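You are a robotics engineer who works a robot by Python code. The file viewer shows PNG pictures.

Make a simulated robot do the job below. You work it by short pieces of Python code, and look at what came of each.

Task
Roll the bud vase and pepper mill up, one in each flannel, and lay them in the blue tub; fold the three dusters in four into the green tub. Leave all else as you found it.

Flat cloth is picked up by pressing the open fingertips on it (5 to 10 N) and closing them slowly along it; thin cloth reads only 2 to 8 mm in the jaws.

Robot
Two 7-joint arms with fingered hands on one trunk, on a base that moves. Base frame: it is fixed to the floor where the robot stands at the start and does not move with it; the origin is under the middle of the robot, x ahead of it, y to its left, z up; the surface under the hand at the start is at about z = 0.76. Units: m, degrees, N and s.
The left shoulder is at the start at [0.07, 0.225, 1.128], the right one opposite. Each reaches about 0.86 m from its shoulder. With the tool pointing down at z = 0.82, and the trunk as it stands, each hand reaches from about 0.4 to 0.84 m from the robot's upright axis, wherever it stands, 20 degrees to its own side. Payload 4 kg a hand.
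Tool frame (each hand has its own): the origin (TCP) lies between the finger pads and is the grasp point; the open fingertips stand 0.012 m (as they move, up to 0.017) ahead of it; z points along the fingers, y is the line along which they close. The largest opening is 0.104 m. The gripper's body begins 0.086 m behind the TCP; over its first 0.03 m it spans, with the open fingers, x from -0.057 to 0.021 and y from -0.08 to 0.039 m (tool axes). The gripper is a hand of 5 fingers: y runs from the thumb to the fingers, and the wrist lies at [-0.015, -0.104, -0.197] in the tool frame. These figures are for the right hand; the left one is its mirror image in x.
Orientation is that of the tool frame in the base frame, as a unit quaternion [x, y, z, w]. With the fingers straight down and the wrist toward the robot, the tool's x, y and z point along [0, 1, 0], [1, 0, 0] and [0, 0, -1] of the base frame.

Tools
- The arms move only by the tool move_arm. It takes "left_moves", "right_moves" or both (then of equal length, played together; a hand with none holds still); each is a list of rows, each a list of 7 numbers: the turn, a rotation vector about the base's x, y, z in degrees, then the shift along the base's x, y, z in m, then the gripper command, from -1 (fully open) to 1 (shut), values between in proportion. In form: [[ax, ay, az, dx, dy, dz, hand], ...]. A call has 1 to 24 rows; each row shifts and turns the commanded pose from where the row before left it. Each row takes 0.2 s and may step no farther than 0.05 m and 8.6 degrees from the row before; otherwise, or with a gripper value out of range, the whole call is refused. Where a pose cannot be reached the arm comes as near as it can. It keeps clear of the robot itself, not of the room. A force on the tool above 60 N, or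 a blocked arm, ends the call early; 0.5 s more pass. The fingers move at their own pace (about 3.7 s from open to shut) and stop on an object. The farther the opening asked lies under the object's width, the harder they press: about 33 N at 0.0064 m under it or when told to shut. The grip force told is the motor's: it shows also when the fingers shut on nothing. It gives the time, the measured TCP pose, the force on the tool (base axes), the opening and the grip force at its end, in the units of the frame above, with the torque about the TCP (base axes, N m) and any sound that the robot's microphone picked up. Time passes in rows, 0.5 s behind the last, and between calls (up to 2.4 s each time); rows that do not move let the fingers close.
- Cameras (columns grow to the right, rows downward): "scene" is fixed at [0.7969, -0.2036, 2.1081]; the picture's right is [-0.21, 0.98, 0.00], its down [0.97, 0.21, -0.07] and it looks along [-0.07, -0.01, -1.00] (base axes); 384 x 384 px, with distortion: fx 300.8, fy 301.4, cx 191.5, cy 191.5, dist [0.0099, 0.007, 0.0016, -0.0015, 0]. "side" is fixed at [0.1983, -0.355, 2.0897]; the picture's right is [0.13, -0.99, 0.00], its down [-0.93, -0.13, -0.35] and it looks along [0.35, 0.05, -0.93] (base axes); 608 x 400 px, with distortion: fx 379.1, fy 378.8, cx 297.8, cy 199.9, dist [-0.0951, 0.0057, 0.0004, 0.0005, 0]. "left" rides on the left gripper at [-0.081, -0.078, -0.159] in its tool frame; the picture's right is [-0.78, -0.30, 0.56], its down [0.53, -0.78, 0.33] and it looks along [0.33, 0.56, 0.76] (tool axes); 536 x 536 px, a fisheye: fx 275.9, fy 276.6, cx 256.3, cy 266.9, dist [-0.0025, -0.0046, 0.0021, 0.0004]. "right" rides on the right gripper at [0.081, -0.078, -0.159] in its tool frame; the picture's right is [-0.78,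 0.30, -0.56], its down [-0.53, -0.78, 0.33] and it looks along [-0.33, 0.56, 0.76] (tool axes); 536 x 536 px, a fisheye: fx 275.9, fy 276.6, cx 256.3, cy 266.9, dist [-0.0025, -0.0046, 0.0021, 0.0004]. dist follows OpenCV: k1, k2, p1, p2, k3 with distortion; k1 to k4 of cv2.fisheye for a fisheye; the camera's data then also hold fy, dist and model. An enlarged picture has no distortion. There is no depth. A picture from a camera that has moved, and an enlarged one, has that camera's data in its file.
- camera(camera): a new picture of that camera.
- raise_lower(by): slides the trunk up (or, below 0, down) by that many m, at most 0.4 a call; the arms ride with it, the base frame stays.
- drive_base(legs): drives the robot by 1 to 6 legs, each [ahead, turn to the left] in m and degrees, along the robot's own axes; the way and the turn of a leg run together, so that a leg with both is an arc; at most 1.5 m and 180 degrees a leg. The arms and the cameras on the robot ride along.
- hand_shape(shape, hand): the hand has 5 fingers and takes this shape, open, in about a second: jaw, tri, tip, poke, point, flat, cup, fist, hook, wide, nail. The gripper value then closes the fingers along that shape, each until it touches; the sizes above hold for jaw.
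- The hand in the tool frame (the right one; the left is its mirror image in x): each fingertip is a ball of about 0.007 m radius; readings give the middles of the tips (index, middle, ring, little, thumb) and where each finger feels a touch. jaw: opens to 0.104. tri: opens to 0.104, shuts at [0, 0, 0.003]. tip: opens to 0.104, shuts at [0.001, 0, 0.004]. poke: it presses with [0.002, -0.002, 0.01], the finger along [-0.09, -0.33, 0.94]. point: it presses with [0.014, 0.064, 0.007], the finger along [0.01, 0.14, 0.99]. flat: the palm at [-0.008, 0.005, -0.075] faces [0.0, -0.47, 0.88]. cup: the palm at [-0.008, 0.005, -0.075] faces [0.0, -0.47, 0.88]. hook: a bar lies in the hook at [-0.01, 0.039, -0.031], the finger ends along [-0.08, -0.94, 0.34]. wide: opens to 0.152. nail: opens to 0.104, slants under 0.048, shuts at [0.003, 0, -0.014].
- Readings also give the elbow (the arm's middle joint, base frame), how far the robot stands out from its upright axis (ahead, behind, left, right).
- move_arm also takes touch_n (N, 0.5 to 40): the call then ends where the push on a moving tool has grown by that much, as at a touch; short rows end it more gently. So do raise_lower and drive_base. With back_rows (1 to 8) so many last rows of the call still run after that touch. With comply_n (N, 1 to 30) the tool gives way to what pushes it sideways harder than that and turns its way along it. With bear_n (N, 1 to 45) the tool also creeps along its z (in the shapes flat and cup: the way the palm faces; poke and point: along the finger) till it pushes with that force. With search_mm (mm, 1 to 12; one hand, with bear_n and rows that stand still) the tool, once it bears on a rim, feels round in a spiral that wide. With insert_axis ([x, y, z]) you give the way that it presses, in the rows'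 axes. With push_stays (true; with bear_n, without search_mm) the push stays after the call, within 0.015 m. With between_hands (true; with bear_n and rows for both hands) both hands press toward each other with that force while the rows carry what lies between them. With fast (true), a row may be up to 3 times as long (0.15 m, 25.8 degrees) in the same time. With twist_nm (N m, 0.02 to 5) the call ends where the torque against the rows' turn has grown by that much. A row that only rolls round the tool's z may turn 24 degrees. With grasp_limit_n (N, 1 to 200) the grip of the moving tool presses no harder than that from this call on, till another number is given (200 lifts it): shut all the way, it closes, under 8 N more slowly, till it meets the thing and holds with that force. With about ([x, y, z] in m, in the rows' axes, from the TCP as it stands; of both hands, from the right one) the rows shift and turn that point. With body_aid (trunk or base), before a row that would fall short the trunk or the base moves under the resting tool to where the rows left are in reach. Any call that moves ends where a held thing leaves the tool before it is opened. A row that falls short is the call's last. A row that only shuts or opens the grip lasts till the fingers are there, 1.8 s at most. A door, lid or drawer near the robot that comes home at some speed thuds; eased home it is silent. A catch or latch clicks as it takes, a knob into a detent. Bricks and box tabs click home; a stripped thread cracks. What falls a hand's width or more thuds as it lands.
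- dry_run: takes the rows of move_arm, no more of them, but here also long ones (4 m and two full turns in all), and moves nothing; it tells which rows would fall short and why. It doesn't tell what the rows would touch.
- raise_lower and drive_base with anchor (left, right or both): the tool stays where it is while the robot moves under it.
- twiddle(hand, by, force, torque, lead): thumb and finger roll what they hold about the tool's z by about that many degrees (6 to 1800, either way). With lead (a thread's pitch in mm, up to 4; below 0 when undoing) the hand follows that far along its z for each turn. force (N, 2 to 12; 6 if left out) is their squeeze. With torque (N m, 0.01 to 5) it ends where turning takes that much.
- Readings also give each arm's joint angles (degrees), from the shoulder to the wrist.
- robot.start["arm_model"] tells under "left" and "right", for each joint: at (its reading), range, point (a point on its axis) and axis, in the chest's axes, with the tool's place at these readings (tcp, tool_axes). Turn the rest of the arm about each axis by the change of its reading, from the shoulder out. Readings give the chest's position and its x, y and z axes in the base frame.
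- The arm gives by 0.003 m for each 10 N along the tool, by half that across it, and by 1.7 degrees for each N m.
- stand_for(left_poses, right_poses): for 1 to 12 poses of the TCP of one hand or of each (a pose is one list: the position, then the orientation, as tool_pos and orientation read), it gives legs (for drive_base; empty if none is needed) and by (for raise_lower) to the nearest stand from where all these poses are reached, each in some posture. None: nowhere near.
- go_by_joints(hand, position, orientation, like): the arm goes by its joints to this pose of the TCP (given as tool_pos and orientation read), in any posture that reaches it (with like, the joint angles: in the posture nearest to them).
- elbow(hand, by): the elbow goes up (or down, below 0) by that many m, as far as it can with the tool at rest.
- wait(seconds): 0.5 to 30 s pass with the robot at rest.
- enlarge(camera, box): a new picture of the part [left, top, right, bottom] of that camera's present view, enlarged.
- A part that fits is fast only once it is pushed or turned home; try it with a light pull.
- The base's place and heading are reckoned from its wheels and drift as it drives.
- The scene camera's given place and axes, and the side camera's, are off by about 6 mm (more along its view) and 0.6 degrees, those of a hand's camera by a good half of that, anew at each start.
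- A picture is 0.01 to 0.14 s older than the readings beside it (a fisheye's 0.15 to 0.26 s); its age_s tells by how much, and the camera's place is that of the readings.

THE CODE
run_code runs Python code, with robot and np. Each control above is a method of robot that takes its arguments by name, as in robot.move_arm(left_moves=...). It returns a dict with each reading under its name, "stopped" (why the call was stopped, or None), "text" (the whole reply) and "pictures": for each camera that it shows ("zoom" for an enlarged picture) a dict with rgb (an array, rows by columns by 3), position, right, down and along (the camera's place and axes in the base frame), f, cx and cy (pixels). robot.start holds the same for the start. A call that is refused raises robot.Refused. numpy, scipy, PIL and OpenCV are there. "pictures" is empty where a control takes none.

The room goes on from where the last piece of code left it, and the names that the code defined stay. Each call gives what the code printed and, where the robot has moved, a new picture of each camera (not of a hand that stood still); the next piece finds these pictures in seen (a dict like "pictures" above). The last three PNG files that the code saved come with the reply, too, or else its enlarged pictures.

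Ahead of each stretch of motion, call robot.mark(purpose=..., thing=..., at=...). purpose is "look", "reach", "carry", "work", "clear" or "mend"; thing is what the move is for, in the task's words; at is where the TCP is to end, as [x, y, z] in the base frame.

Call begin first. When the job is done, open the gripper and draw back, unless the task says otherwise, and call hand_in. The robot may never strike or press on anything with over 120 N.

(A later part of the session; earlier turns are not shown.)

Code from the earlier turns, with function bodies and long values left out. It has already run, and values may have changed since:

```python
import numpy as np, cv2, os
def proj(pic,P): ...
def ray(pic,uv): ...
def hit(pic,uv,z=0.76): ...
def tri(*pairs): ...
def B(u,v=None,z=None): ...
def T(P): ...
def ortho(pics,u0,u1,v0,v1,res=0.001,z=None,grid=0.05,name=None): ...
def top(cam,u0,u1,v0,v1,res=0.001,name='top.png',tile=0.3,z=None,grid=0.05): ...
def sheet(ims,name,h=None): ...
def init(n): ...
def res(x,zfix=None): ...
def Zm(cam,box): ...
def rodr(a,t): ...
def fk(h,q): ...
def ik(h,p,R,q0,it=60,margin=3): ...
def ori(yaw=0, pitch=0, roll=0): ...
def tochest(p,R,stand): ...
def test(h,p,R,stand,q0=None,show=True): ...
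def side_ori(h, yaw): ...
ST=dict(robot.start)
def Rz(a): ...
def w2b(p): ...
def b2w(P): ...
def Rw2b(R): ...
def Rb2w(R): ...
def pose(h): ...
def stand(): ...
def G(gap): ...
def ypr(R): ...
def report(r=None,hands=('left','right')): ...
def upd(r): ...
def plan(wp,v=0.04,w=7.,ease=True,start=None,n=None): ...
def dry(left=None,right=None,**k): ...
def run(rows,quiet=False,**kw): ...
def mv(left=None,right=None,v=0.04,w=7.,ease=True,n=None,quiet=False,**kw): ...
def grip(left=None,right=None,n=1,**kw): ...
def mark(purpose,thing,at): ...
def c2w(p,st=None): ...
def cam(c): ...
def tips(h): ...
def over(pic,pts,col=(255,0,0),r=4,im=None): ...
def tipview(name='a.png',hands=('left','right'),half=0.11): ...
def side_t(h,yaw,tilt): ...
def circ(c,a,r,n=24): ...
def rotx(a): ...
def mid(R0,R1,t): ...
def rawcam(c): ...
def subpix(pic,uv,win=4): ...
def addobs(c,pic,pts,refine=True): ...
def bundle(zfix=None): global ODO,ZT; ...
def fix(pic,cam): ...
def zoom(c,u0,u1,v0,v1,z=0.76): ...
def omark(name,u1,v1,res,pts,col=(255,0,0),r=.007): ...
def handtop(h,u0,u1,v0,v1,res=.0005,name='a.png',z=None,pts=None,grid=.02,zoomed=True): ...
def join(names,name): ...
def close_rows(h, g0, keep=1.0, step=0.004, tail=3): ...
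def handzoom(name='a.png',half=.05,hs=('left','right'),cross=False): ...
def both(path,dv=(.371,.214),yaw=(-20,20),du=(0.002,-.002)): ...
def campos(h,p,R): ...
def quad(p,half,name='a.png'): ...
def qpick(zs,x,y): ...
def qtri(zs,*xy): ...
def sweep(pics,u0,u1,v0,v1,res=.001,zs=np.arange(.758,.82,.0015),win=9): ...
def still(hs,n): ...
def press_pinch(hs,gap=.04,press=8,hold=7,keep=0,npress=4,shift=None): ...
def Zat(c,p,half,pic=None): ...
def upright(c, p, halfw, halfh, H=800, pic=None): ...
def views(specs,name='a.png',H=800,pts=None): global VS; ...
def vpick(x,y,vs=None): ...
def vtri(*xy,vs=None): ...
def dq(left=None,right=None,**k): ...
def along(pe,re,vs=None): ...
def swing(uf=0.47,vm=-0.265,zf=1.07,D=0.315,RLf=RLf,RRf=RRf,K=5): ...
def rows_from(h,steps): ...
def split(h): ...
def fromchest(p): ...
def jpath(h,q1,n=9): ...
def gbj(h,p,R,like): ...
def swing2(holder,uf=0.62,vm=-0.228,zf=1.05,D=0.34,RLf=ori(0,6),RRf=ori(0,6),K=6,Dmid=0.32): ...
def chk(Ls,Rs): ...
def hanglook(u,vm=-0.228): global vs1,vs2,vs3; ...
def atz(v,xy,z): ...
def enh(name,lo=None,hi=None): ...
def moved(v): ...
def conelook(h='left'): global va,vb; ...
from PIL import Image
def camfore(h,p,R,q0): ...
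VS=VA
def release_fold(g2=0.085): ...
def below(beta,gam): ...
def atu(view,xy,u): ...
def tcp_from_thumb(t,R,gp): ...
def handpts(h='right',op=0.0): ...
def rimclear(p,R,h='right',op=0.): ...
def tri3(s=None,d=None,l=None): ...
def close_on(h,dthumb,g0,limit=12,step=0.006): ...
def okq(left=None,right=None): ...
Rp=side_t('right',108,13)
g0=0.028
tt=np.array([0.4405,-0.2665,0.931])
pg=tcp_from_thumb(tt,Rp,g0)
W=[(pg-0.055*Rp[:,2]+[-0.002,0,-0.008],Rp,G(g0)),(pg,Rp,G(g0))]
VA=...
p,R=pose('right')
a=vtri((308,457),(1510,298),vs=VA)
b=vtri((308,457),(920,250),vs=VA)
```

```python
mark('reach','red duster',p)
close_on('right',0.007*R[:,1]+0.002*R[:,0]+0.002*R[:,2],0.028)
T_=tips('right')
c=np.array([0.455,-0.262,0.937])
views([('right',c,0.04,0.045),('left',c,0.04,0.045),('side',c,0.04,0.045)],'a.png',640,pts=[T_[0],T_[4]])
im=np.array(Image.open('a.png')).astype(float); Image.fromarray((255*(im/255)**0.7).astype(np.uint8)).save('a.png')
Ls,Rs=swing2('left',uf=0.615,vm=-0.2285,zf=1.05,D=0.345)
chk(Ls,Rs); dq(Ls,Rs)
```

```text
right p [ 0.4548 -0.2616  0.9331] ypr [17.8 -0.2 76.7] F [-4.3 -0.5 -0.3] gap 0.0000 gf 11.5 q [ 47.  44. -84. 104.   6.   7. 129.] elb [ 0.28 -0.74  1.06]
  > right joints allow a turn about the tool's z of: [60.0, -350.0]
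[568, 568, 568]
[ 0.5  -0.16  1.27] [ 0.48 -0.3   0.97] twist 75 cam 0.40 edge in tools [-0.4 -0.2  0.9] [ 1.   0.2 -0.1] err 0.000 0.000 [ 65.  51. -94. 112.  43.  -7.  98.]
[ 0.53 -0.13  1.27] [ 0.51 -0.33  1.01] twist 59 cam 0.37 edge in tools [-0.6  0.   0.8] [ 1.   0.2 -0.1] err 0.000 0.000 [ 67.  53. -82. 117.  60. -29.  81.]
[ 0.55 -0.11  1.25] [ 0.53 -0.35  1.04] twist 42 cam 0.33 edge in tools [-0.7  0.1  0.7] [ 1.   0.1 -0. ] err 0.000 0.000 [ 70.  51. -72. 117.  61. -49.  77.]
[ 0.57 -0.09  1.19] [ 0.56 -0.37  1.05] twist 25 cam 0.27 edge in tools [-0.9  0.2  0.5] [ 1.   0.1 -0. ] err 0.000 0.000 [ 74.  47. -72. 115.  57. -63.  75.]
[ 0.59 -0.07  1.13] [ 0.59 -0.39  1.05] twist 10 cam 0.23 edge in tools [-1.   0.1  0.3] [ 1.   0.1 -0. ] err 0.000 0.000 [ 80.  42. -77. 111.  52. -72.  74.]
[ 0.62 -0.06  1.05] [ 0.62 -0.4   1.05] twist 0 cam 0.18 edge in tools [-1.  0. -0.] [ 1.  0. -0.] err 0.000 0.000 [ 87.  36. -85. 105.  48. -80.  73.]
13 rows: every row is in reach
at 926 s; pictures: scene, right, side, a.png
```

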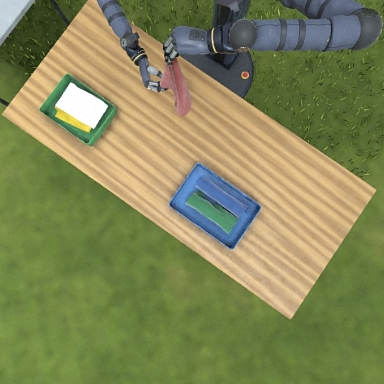

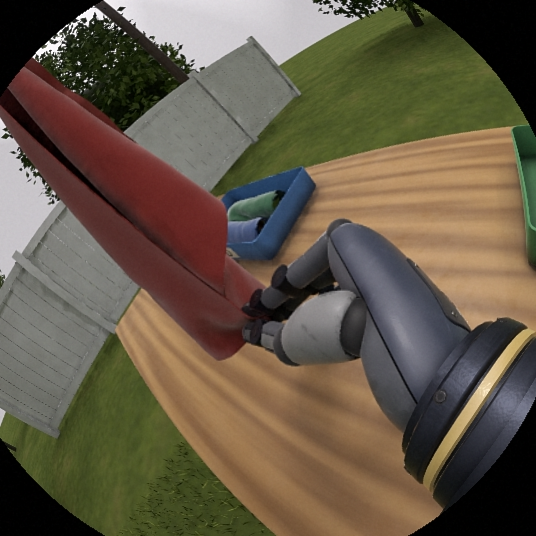

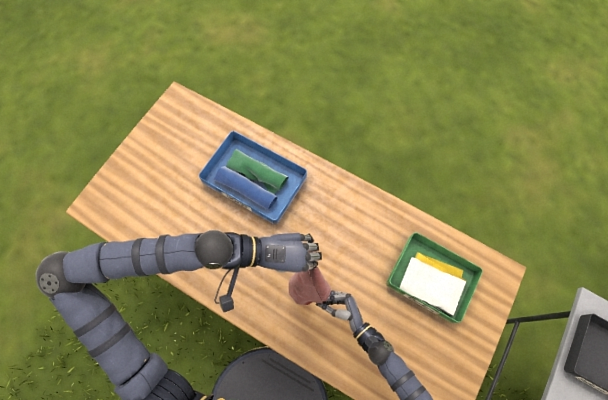

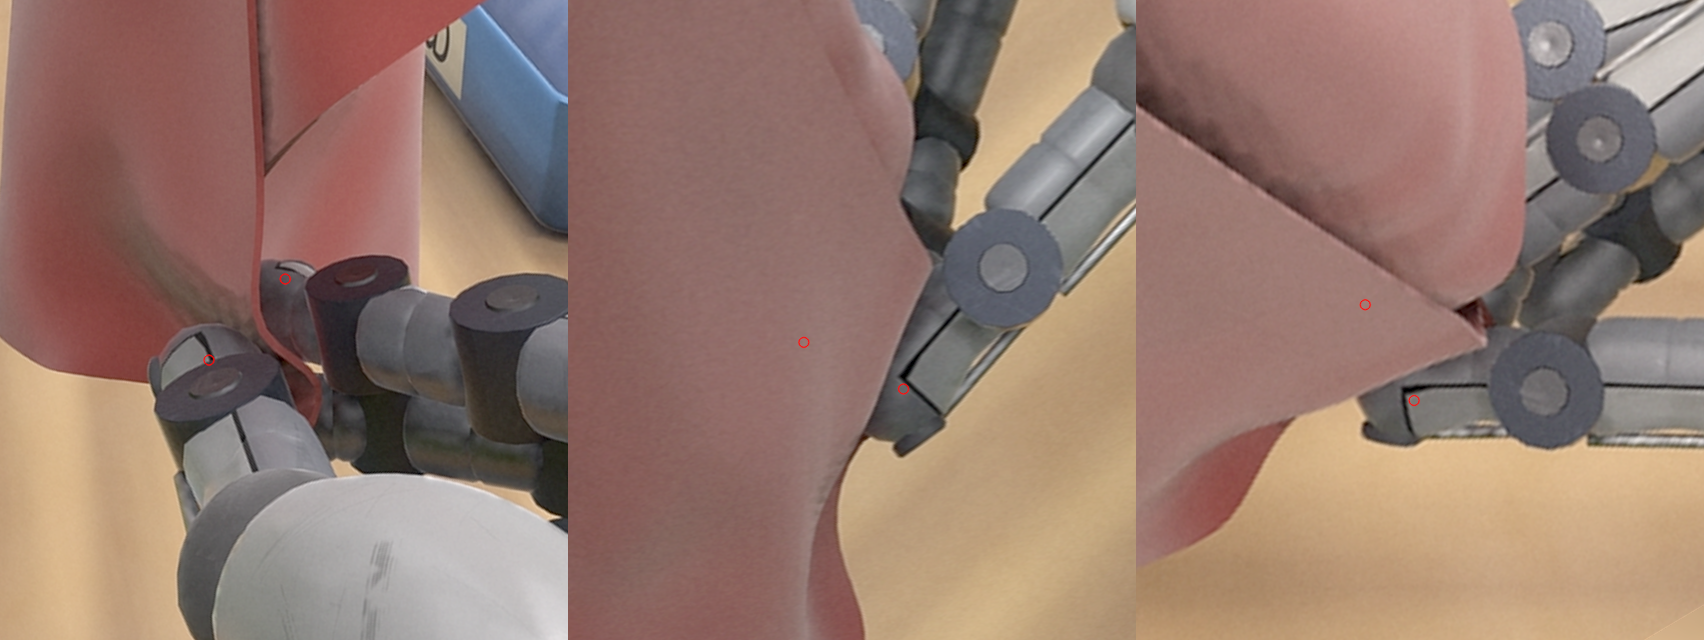

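```python
offs=[0.035,0.06,0.06,0.04,0.015,0]
Rs2=[]
for (l,_),(r,RR),o in zip(Ls,Rs,offs):
    d=r+[-o,0,0]-l; D=np.linalg.norm(r-l); Rs2.append((l+d/np.linalg.norm(d)*D,RR))
print([round(float(np.linalg.norm(l[0]-r[0])),3) for l,r in zip(Ls,Rs2)])
chk(Ls,Rs2)
if dq(Ls,Rs2):
    mark('carry','red duster',Rs2[-1][0])
    mv(left=Ls,right=Rs2,v=0.025,w=5.5)
```

```text
[0.328, 0.32, 0.32, 0.32, 0.331, 0.345]
[ 0.5  -0.16  1.27] [ 0.45 -0.29  0.97] twist 76 cam 0.39 edge in tools [-0.5 -0.2  0.8] [ 1.   0.3 -0.1] err 0.000 0.000 [ 56.  53. -85. 119.  40. -13.  97.]
[ 0.53 -0.13  1.27] [ 0.45 -0.32  1.02] twist 59 cam 0.35 edge in tools [-0.7 -0.1  0.7] [ 0.9  0.3 -0.1] err 0.000 0.000 [ 56.  56. -72. 129.  49. -37.  89.]
[ 0.55 -0.11  1.25] [ 0.48 -0.35  1.05] twist 41 cam 0.31 edge in tools [-0.8 -0.   0.6] [ 0.9  0.3 -0.1] err 0.000 0.000 [ 63.  53. -67. 129.  54. -56.  84.]
[ 0.57 -0.09  1.19] [ 0.52 -0.37  1.05] twist 25 cam 0.27 edge in tools [-0.9  0.1  0.5] [ 1.   0.2 -0. ] err 0.000 0.000 [ 71.  49. -70. 123.  54. -67.  80.]
[ 0.59 -0.07  1.13] [ 0.57 -0.39  1.05] twist 10 cam 0.23 edge in tools [-1.   0.1  0.2] [ 1.   0.1 -0. ] err 0.000 0.000 [ 80.  43. -77. 114.  51. -74.  75.]
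[ 0.62 -0.06  1.05] [ 0.62 -0.4   1.05] twist 0 cam 0.18 edge in tools [-1.  0. -0.] [ 1.  0. -0.] err 0.000 0.000 [ 87.  36. -85. 105.  48. -80.  73.]
13 rows: every row is in reach
left p [ 0.6149 -0.0558  1.0502] ypr [-0.2  6.1  0.1] F [-2.4 -0.5 -0.2] gap 0.0000 gf 12.2 q [ 116.   49. -124.  105.   62.  -49.   67.] elb [0.27 0.16 1.32]
right p [ 0.615  -0.4013  1.0504] ypr [-0.   5.8  0.2] F [ 1.1  0.1 -1.1] gap 0.0000 gf 12.2 q [ 118.   29. -125.  104.   62.  -56.   90.] elb [ 0.36 -0.67  1.36]
  > left joints allow a turn about the tool's z of: [180.0, -150.0]
  > right joints allow a turn about the tool's z of: [130.0, -40.0]
at 930 s; pictures: scene, right, left, side
```

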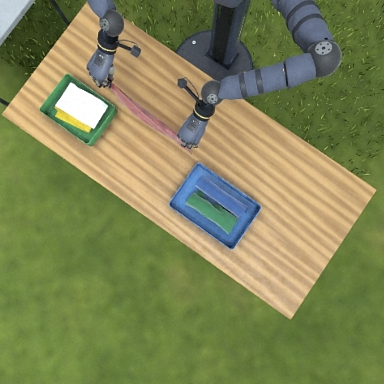

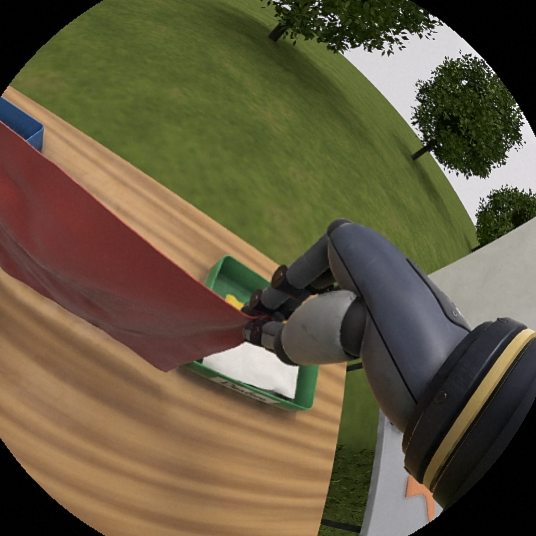

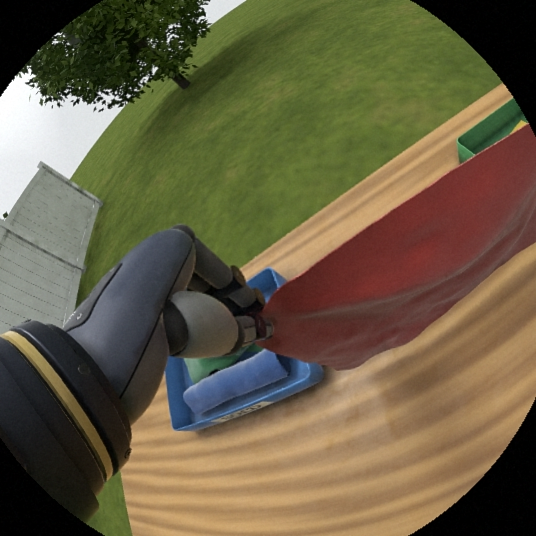

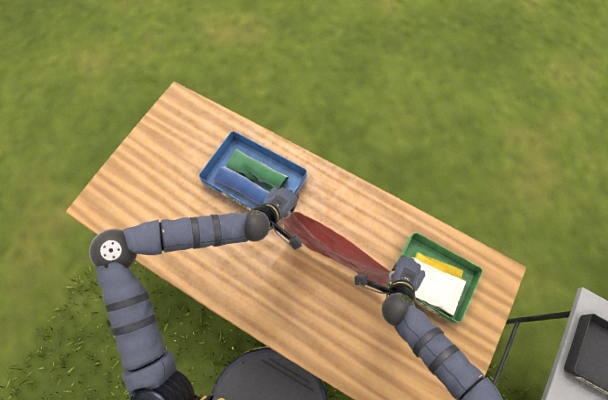

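```python
hanglook(0.615)
```

```text
[1125]
[1125]
[642, 642]
at 930 s; pictures: a.png, b.png, c.png
```

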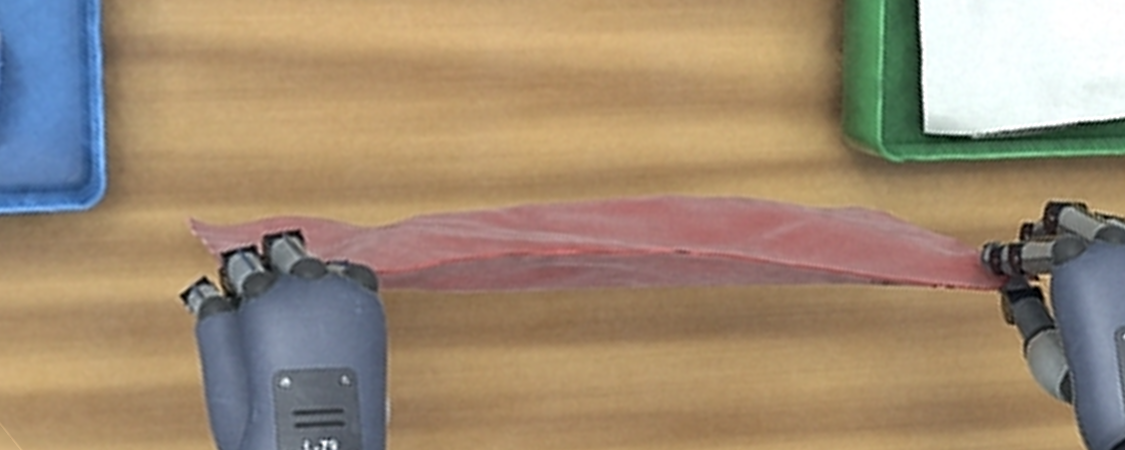

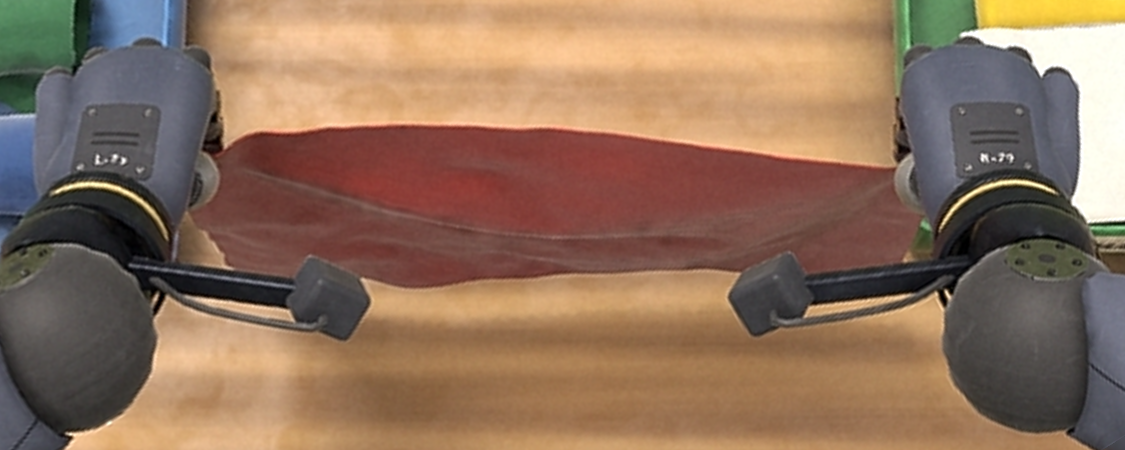

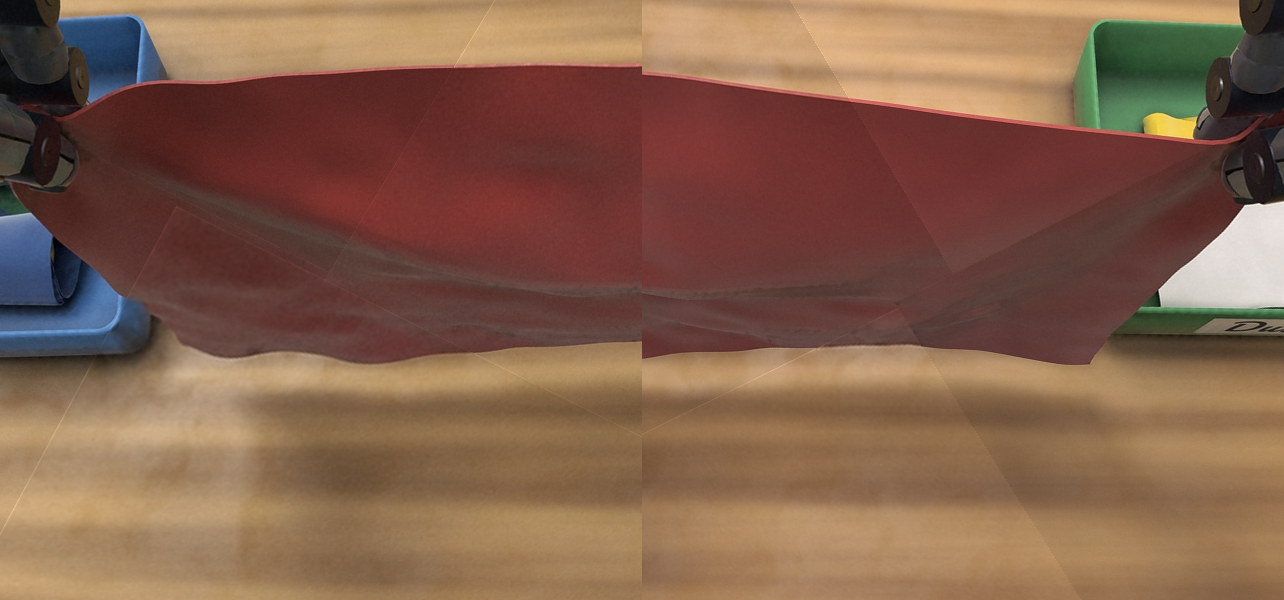

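```python
vL,vR=-0.054,-0.402
seq=[(0.595,1.012,6),(0.545,0.985,10),(0.495,0.955,14),(0.45,0.915,16),(0.415,0.872,16)]
Ls=[(np.array((u,vL,z)),ori(0,pt)) for u,z,pt in seq]; Rs=[(np.array((u,vR,z)),ori(0,pt)) for u,z,pt in seq]
if dq(Ls,Rs):
    mark('work','red duster',Rs[-1][0])
    mv(left=Ls,right=Rs,v=0.017,w=5)
    top('scene',0.38,0.66,-0.50,0.03,name='a.png',res=0.0005); top('side',0.38,0.66,-0.50,0.03,name='b.png',res=0.0005)
```

```text
9 rows: every row is in reach
left p [ 0.4148 -0.0539  0.8717] ypr [ 0.2 15.8  0.1] F [-2.1 -1.7  0.8] gap 0.0000 gf 12.0 q [  74.   69. -123.  136.  -11.  -65.  105.] elb [0.19 0.22 1.18]
right p [ 0.4148 -0.402   0.8712] ypr [ 0.2 16.  -0. ] F [ 1.7 -0.2  0.1] gap 0.0000 gf 11.8 q [  79.   30. -128.  134.    5.  -96.  124.] elb [ 0.37 -0.68  1.16]
  > left joints allow a turn about the tool's z of: [50.0, -80.0]
  > right joints allow a turn about the tool's z of: [50.0, -90.0]
at 935 s; pictures: scene, right, left, side, a.png, b.png
```

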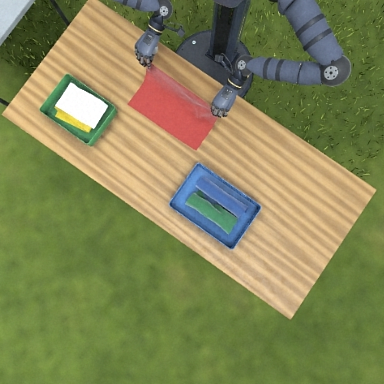

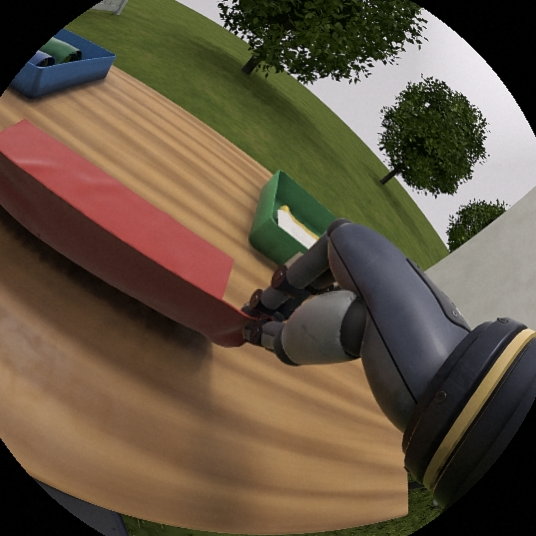

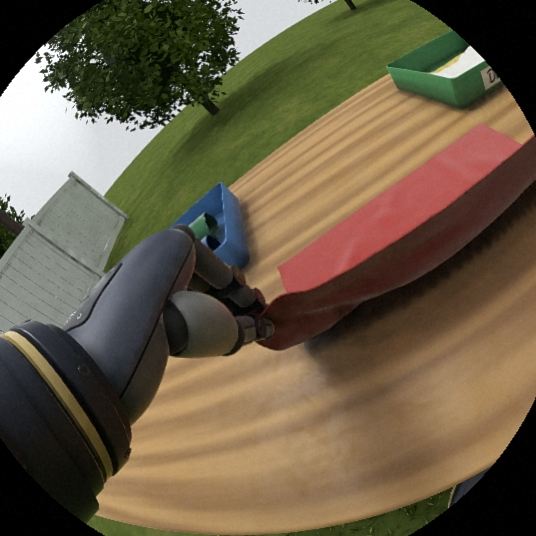

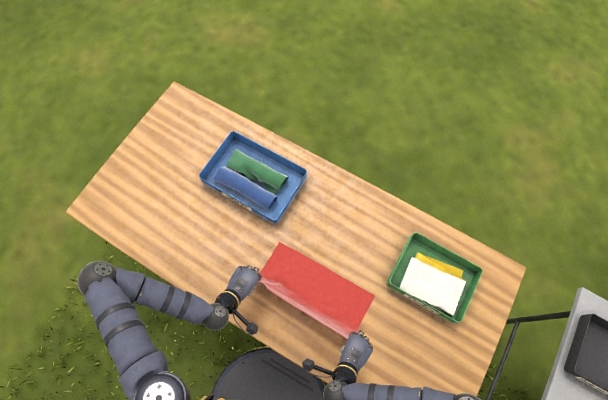

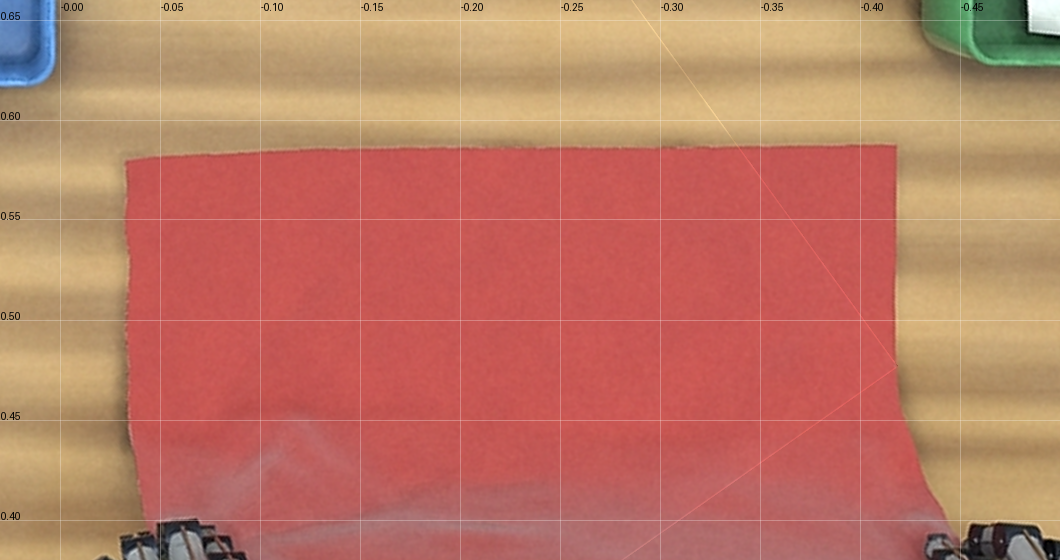

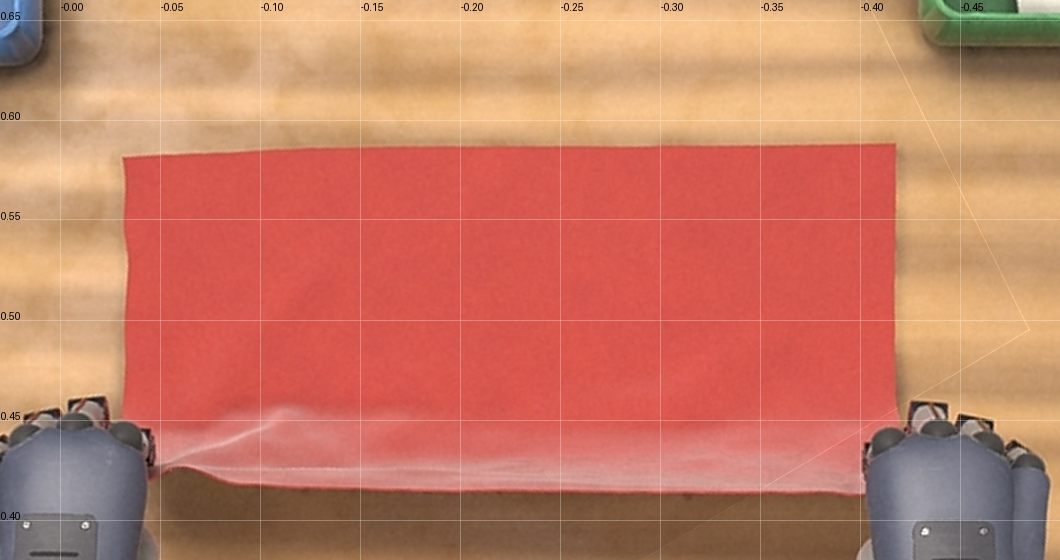

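```python
seq=[(0.463,0.864,6),(0.513,0.84,-6),(0.546,0.81,-16),(0.562,0.786,-22)]
dL=[-0.001,-0.003,-0.005,-0.005]; dR=[0.001,0.003,0.005,0.006]
Ls=[(np.array((u+d,-0.053,z)),ori(0,pt)) for (u,z,pt),d in zip(seq,dL)]; Rs=[(np.array((u+d,-0.402,z)),ori(0,pt)) for (u,z,pt),d in zip(seq,dR)]
if dq(Ls,Rs):
    mark('work','red duster',Rs[-1][0])
    mv(left=Ls,right=Rs,v=0.017,w=5)
    top('scene',0.38,0.66,-0.50,0.03,name='a.png',res=0.0005); top('side',0.38,0.66,-0.50,0.03,name='b.png',res=0.0005)
    views([('left',(0.565,-0.06,0.775),0.06,0.045),('right',(0.57,-0.395,0.775),0.06,0.045)],'c.png',500)
```

```text
7 rows: every row is in reach
left p [ 0.5568 -0.0531  0.7863] ypr [ -0.3 -22.2  -0.3] F [-0.1  0.2  0.4] gap 0.0000 gf 12.5 q [  83.   38. -120.   80.   76.  -44.   50.] elb [0.33 0.12 1.18]
right p [ 0.5675 -0.4013  0.7869] ypr [  0.1 -22.   -0. ] F [ 0.3 -0.4  0.2] gap 0.0000 gf 11.8 q [  82.   22. -119.   78.   72.  -51.   69.] elb [ 0.39 -0.63  1.18]
  > left joints allow a turn about the tool's z of: [80.0, -100.0]
  > right joints allow a turn about the tool's z of: [80.0, -90.0]
[666, 666]
at 938 s; pictures: scene, right, left, side, a.png, b.png, c.png
```

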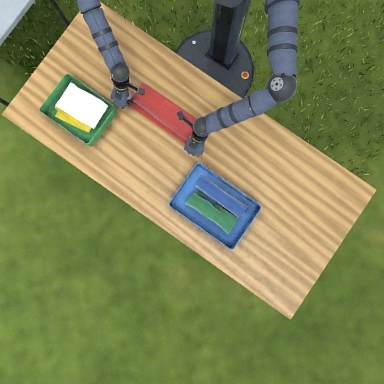

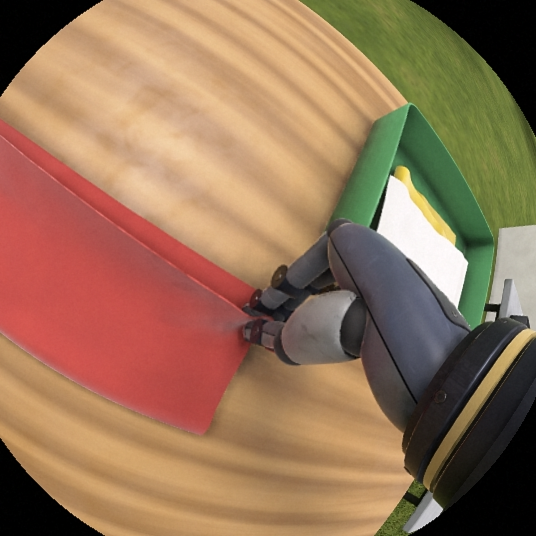

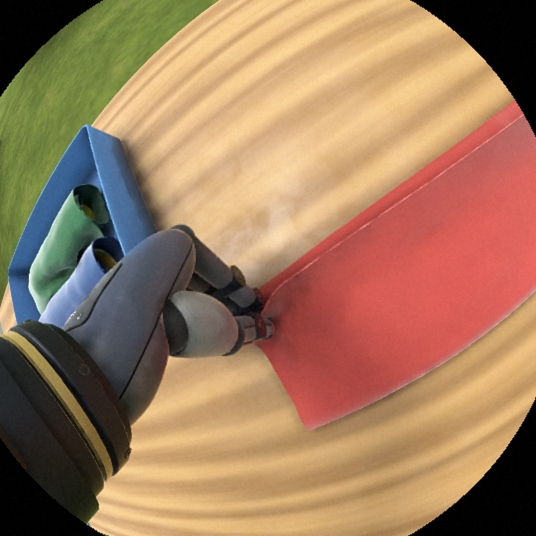

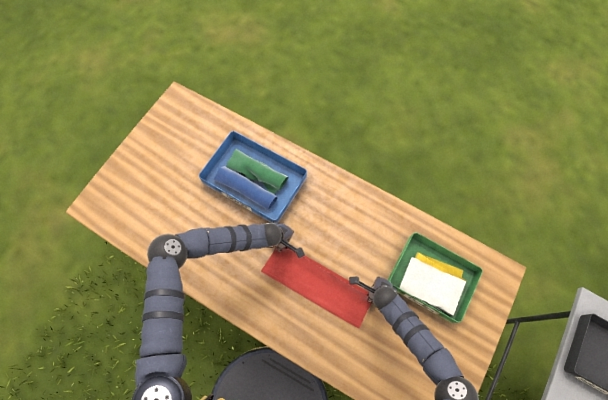

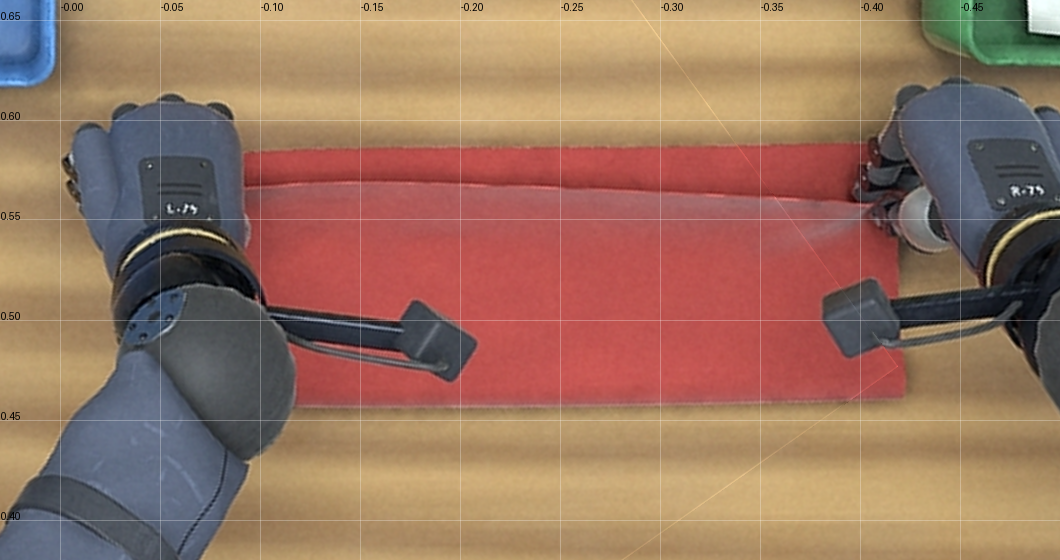

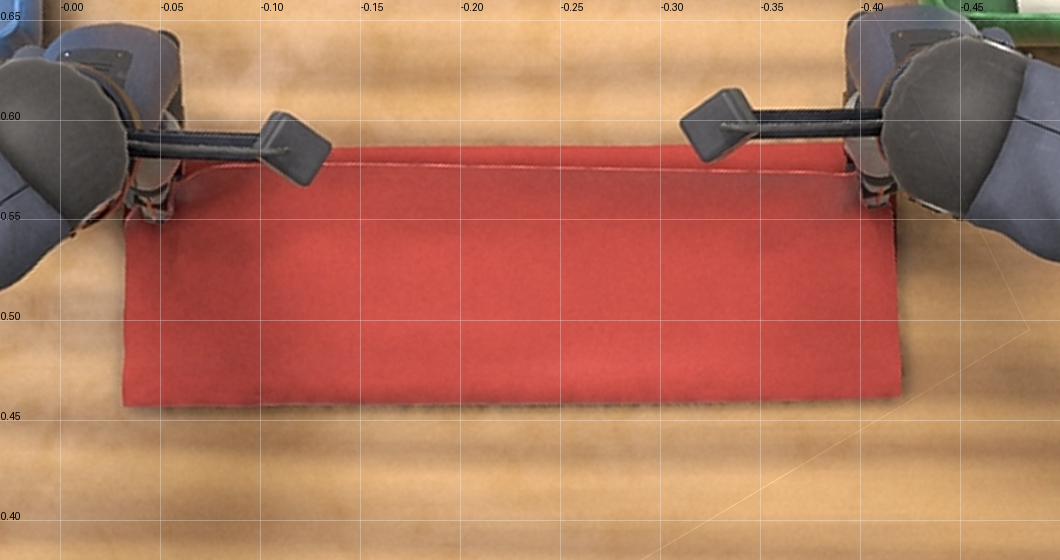

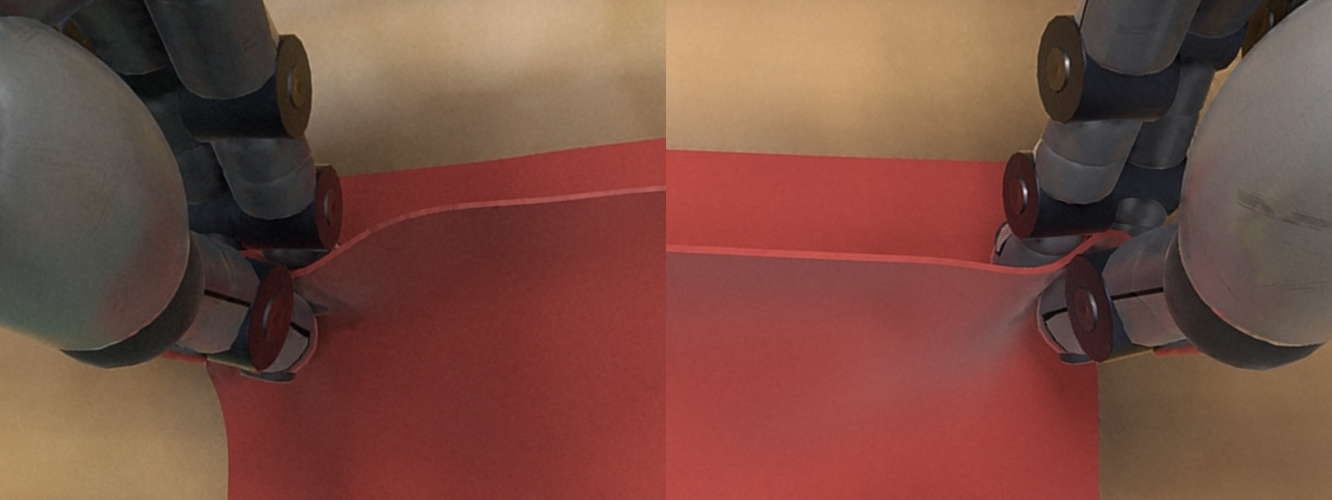

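```python
mark('clear','red duster',(0.522,-0.26,0.86))
release_fold(0.058)
```

```text
16 rows: every row is in reach
left p [0.47   0.0805 0.9602] ypr [-40.   11.9 -24.9] F [-1.6  1.4 -0.3] gap 0.0396 gf 0.0 q [  85.   80. -106.   85.  151.  -55.  -61.] elb [0.14 0.24 1.22]
right p [ 0.5217 -0.2596  0.8601] ypr [ 82.    1.9 -20.2] F [ 1.  -0.5 -0.3] gap 0.0572 gf 0.0 q [  96.   15. -131.   99.   28.  -20.   49.] elb [ 0.41 -0.6   1.25]
  > left joints allow a turn about the tool's z of: [120.0, -220.0]
  > right joints allow a turn about the tool's z of: [130.0, -20.0]
at 943 s; pictures: scene, right, left, side, a.png, b.png
```

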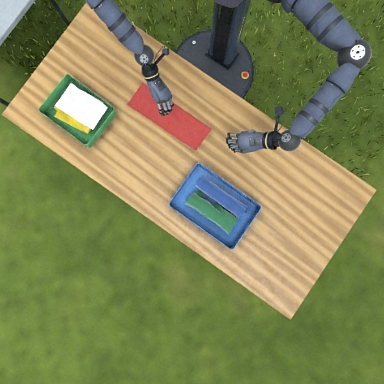

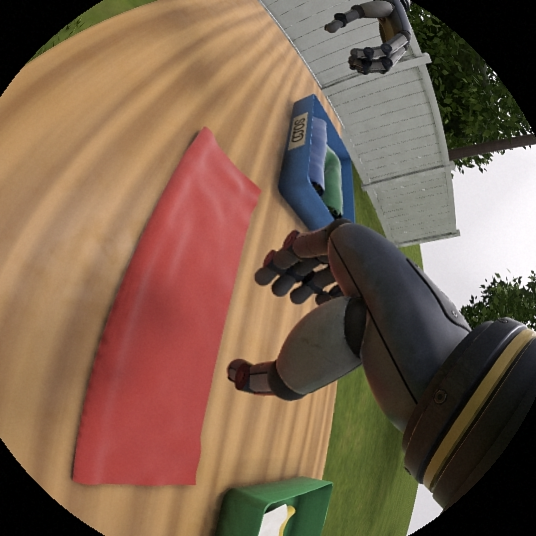

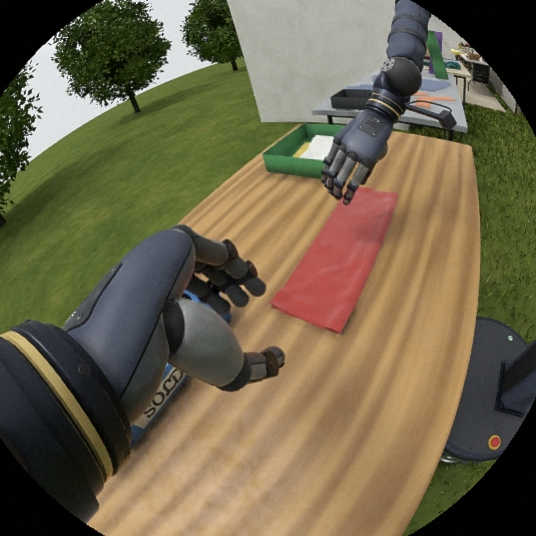

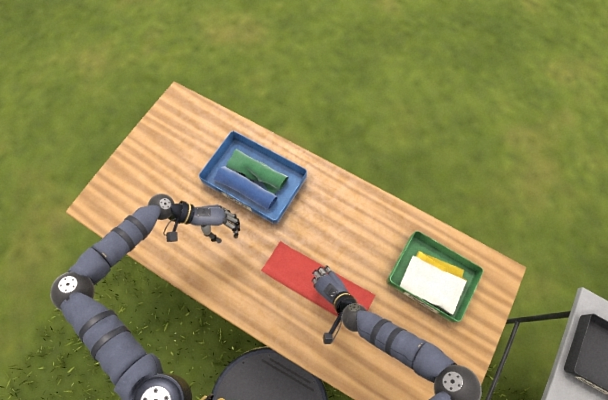

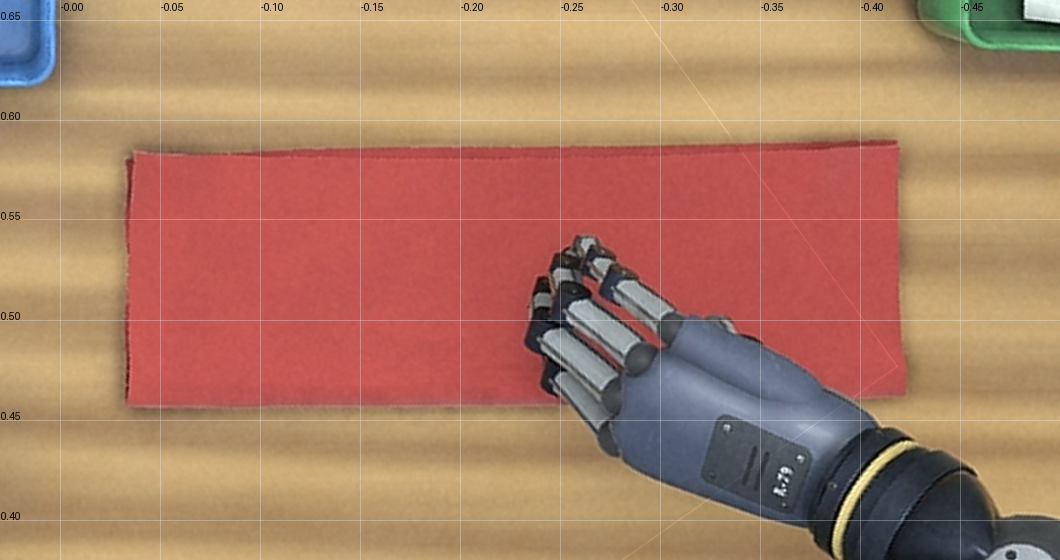

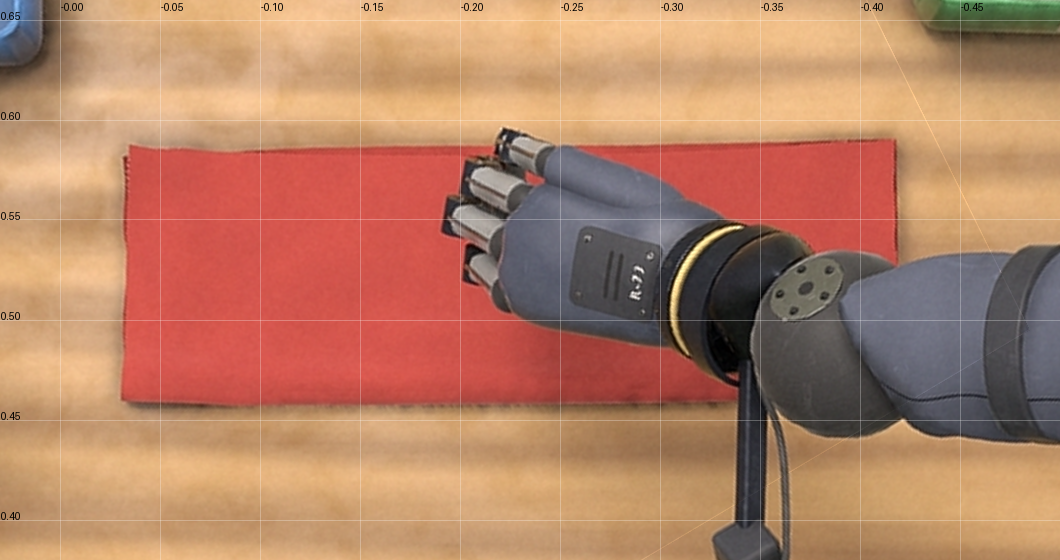

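```python
import linecache
ks=sorted([k for k in linecache.cache if k.startswith('code')],key=lambda s:int(s[4:]) if s[4:].isdigit() else 0)
hits=[k for k in ks if len(linecache.cache[k])>2 and 'bear_n=9' in ''.join(linecache.cache[k][2]) and 'linecache' not in ''.join(linecache.cache[k][2])]
print(hits)
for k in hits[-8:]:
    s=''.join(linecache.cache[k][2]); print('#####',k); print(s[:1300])
top('scene',0.6,0.88,-0.74,-0.40,res=0.0005,name='a.png',z=0.83); top('side',0.6,0.88,-0.74,-0.40,res=0.0005,name='b.png',z=0.83)
```

```text
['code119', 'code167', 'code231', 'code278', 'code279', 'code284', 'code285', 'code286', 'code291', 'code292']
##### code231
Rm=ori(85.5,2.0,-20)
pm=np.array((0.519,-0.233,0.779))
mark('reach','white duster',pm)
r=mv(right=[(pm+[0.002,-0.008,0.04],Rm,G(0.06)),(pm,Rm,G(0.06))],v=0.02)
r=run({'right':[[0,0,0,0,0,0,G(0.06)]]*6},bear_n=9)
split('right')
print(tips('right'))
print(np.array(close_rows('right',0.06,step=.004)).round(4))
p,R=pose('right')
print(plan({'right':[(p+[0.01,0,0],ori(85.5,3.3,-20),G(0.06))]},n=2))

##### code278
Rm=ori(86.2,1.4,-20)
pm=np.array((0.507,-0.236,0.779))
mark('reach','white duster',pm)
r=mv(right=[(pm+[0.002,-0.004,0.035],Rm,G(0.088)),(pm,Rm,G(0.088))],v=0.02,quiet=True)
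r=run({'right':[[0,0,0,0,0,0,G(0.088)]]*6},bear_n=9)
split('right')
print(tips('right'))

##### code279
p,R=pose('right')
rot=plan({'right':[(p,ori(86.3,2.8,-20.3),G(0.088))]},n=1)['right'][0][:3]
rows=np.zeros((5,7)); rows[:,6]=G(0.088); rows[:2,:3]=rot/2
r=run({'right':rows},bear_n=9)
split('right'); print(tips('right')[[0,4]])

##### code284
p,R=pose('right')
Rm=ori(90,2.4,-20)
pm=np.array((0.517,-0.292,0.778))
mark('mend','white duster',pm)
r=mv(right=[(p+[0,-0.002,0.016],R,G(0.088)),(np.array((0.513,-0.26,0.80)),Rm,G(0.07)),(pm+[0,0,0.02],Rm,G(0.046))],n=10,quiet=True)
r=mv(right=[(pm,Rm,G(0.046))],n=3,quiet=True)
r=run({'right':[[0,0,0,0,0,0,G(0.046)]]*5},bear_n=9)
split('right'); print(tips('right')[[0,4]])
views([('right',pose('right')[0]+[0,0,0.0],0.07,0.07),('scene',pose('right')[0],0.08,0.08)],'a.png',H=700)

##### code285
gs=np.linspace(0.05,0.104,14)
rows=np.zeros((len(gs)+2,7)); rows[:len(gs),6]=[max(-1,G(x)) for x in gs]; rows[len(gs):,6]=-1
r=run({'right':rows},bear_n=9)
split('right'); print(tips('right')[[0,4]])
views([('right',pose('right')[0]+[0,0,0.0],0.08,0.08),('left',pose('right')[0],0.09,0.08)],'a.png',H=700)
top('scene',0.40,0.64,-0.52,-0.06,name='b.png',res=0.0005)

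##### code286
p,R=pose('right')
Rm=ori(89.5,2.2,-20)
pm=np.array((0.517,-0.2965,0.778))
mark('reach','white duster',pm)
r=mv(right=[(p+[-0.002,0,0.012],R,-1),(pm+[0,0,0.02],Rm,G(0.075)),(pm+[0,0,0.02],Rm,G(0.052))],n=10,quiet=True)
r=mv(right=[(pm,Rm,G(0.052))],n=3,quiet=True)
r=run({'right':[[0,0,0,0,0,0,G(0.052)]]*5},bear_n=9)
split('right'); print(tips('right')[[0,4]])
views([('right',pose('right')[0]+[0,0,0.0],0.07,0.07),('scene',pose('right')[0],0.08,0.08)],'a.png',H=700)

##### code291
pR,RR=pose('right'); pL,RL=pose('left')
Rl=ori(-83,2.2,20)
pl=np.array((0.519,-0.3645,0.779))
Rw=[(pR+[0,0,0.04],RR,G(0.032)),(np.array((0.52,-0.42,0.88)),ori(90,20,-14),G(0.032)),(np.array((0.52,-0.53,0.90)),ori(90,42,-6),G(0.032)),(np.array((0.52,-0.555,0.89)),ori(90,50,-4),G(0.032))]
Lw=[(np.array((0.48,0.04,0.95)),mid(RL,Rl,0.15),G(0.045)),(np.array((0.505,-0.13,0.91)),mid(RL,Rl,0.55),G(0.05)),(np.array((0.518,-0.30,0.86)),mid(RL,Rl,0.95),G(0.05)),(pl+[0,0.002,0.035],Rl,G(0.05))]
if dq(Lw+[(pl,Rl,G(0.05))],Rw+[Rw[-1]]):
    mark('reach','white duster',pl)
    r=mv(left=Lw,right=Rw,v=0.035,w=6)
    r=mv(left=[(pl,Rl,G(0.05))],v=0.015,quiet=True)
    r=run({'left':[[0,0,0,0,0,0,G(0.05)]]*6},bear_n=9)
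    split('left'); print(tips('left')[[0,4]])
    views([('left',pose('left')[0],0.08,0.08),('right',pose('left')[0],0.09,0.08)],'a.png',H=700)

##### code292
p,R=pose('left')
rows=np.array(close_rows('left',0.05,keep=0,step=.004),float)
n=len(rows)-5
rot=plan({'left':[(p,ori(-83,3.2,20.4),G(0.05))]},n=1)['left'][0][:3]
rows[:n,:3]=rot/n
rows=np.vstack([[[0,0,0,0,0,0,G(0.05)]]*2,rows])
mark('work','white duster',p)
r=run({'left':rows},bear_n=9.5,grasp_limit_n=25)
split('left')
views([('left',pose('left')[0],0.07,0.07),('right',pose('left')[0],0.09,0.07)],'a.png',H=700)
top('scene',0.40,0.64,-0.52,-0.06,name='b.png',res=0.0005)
at 943 s; pictures: a.png, b.png
```

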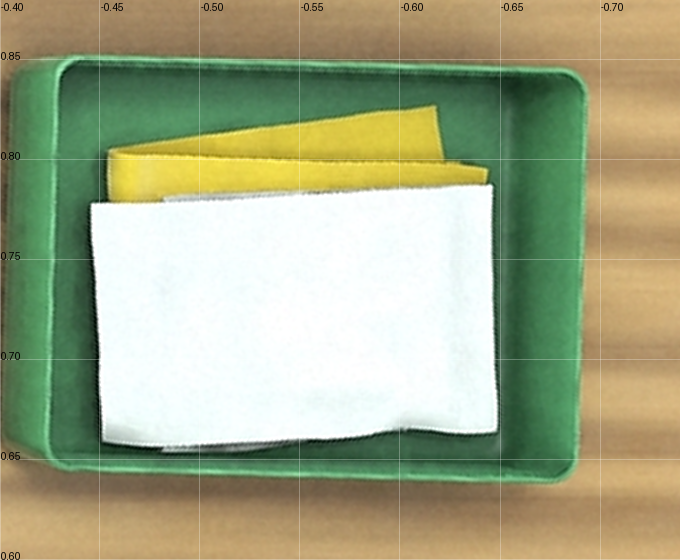

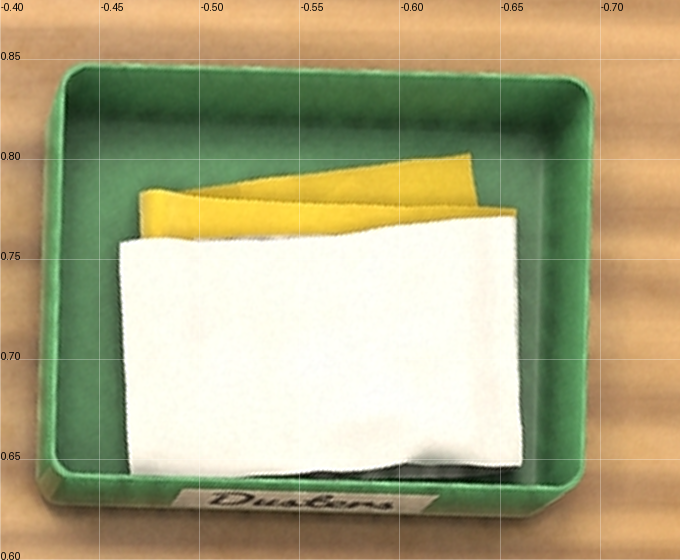

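```python
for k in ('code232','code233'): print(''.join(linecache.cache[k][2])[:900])
Rm=ori(86.2,2.2,-20); pm=np.array((0.521,-0.230,0.779))
uT=0.722
Wc=[((0.524,-0.232,0.86),ori(86,2,-20),None),((0.56,-0.255,0.965),ori(87,1,-20),None),((0.66,-0.32,1.0),ori(88,0,-22),None),((uT,-0.365,0.995),ori(88,0,-24),None)]
Wd=[((uT,-0.435,0.965),ori(88,0,-26),None),((uT,-0.495,0.92),ori(88,2,-28),None),((uT-0.002,-0.545,0.878),ori(88,5,-31),None),((uT-0.003,-0.59,0.845),ori(88,8,-34),None),((uT-0.005,-0.635,0.815),ori(88,12,-38),None)]
q=np.array(ST['right_joint angles'])
for pp,RR,_ in Wc+Wd:
    c=camfore('right',pp,RR,q); q=c[1]; print(np.round(pp,3),c,rimclear(pp,RR),rimclear(pp,RR,op=0.025)[0])
dq(right=[(pm,Rm,None)]+Wc+Wd)
```

```text
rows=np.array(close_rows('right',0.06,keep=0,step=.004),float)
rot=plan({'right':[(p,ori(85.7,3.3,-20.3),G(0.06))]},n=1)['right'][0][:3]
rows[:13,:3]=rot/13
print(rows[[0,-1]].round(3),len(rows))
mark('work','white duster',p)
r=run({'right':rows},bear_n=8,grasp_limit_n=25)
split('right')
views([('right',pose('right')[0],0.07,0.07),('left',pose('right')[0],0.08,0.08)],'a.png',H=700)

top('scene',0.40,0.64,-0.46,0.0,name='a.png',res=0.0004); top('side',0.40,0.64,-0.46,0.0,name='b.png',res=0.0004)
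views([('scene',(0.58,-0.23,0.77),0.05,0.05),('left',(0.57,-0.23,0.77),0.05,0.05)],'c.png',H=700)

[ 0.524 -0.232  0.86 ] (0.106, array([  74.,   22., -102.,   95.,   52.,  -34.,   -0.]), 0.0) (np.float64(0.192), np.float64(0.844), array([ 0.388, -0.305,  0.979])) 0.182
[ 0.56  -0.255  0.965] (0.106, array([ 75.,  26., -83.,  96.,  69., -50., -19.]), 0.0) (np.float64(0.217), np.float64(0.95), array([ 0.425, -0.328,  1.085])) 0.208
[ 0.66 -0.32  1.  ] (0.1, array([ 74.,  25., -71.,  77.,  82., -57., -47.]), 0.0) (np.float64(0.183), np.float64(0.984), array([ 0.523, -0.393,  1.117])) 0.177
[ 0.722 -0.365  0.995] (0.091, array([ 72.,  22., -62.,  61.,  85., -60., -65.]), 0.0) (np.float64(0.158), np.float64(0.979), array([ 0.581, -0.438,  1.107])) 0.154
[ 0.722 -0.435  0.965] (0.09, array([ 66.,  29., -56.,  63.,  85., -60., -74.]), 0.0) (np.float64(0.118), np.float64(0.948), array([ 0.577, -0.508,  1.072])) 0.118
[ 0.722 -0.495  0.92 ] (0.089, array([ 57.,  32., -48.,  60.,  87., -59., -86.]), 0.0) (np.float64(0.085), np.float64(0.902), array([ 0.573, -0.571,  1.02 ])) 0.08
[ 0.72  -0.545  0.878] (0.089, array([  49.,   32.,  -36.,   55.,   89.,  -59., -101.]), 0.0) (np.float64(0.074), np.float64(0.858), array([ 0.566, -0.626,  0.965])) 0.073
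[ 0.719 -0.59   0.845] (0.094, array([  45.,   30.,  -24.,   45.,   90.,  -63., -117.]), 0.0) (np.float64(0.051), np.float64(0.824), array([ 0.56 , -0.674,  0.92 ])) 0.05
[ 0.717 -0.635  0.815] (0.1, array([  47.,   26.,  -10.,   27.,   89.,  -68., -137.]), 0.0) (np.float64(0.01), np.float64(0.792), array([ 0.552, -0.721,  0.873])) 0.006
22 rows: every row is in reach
at 943 s; pictures: scene, side
```

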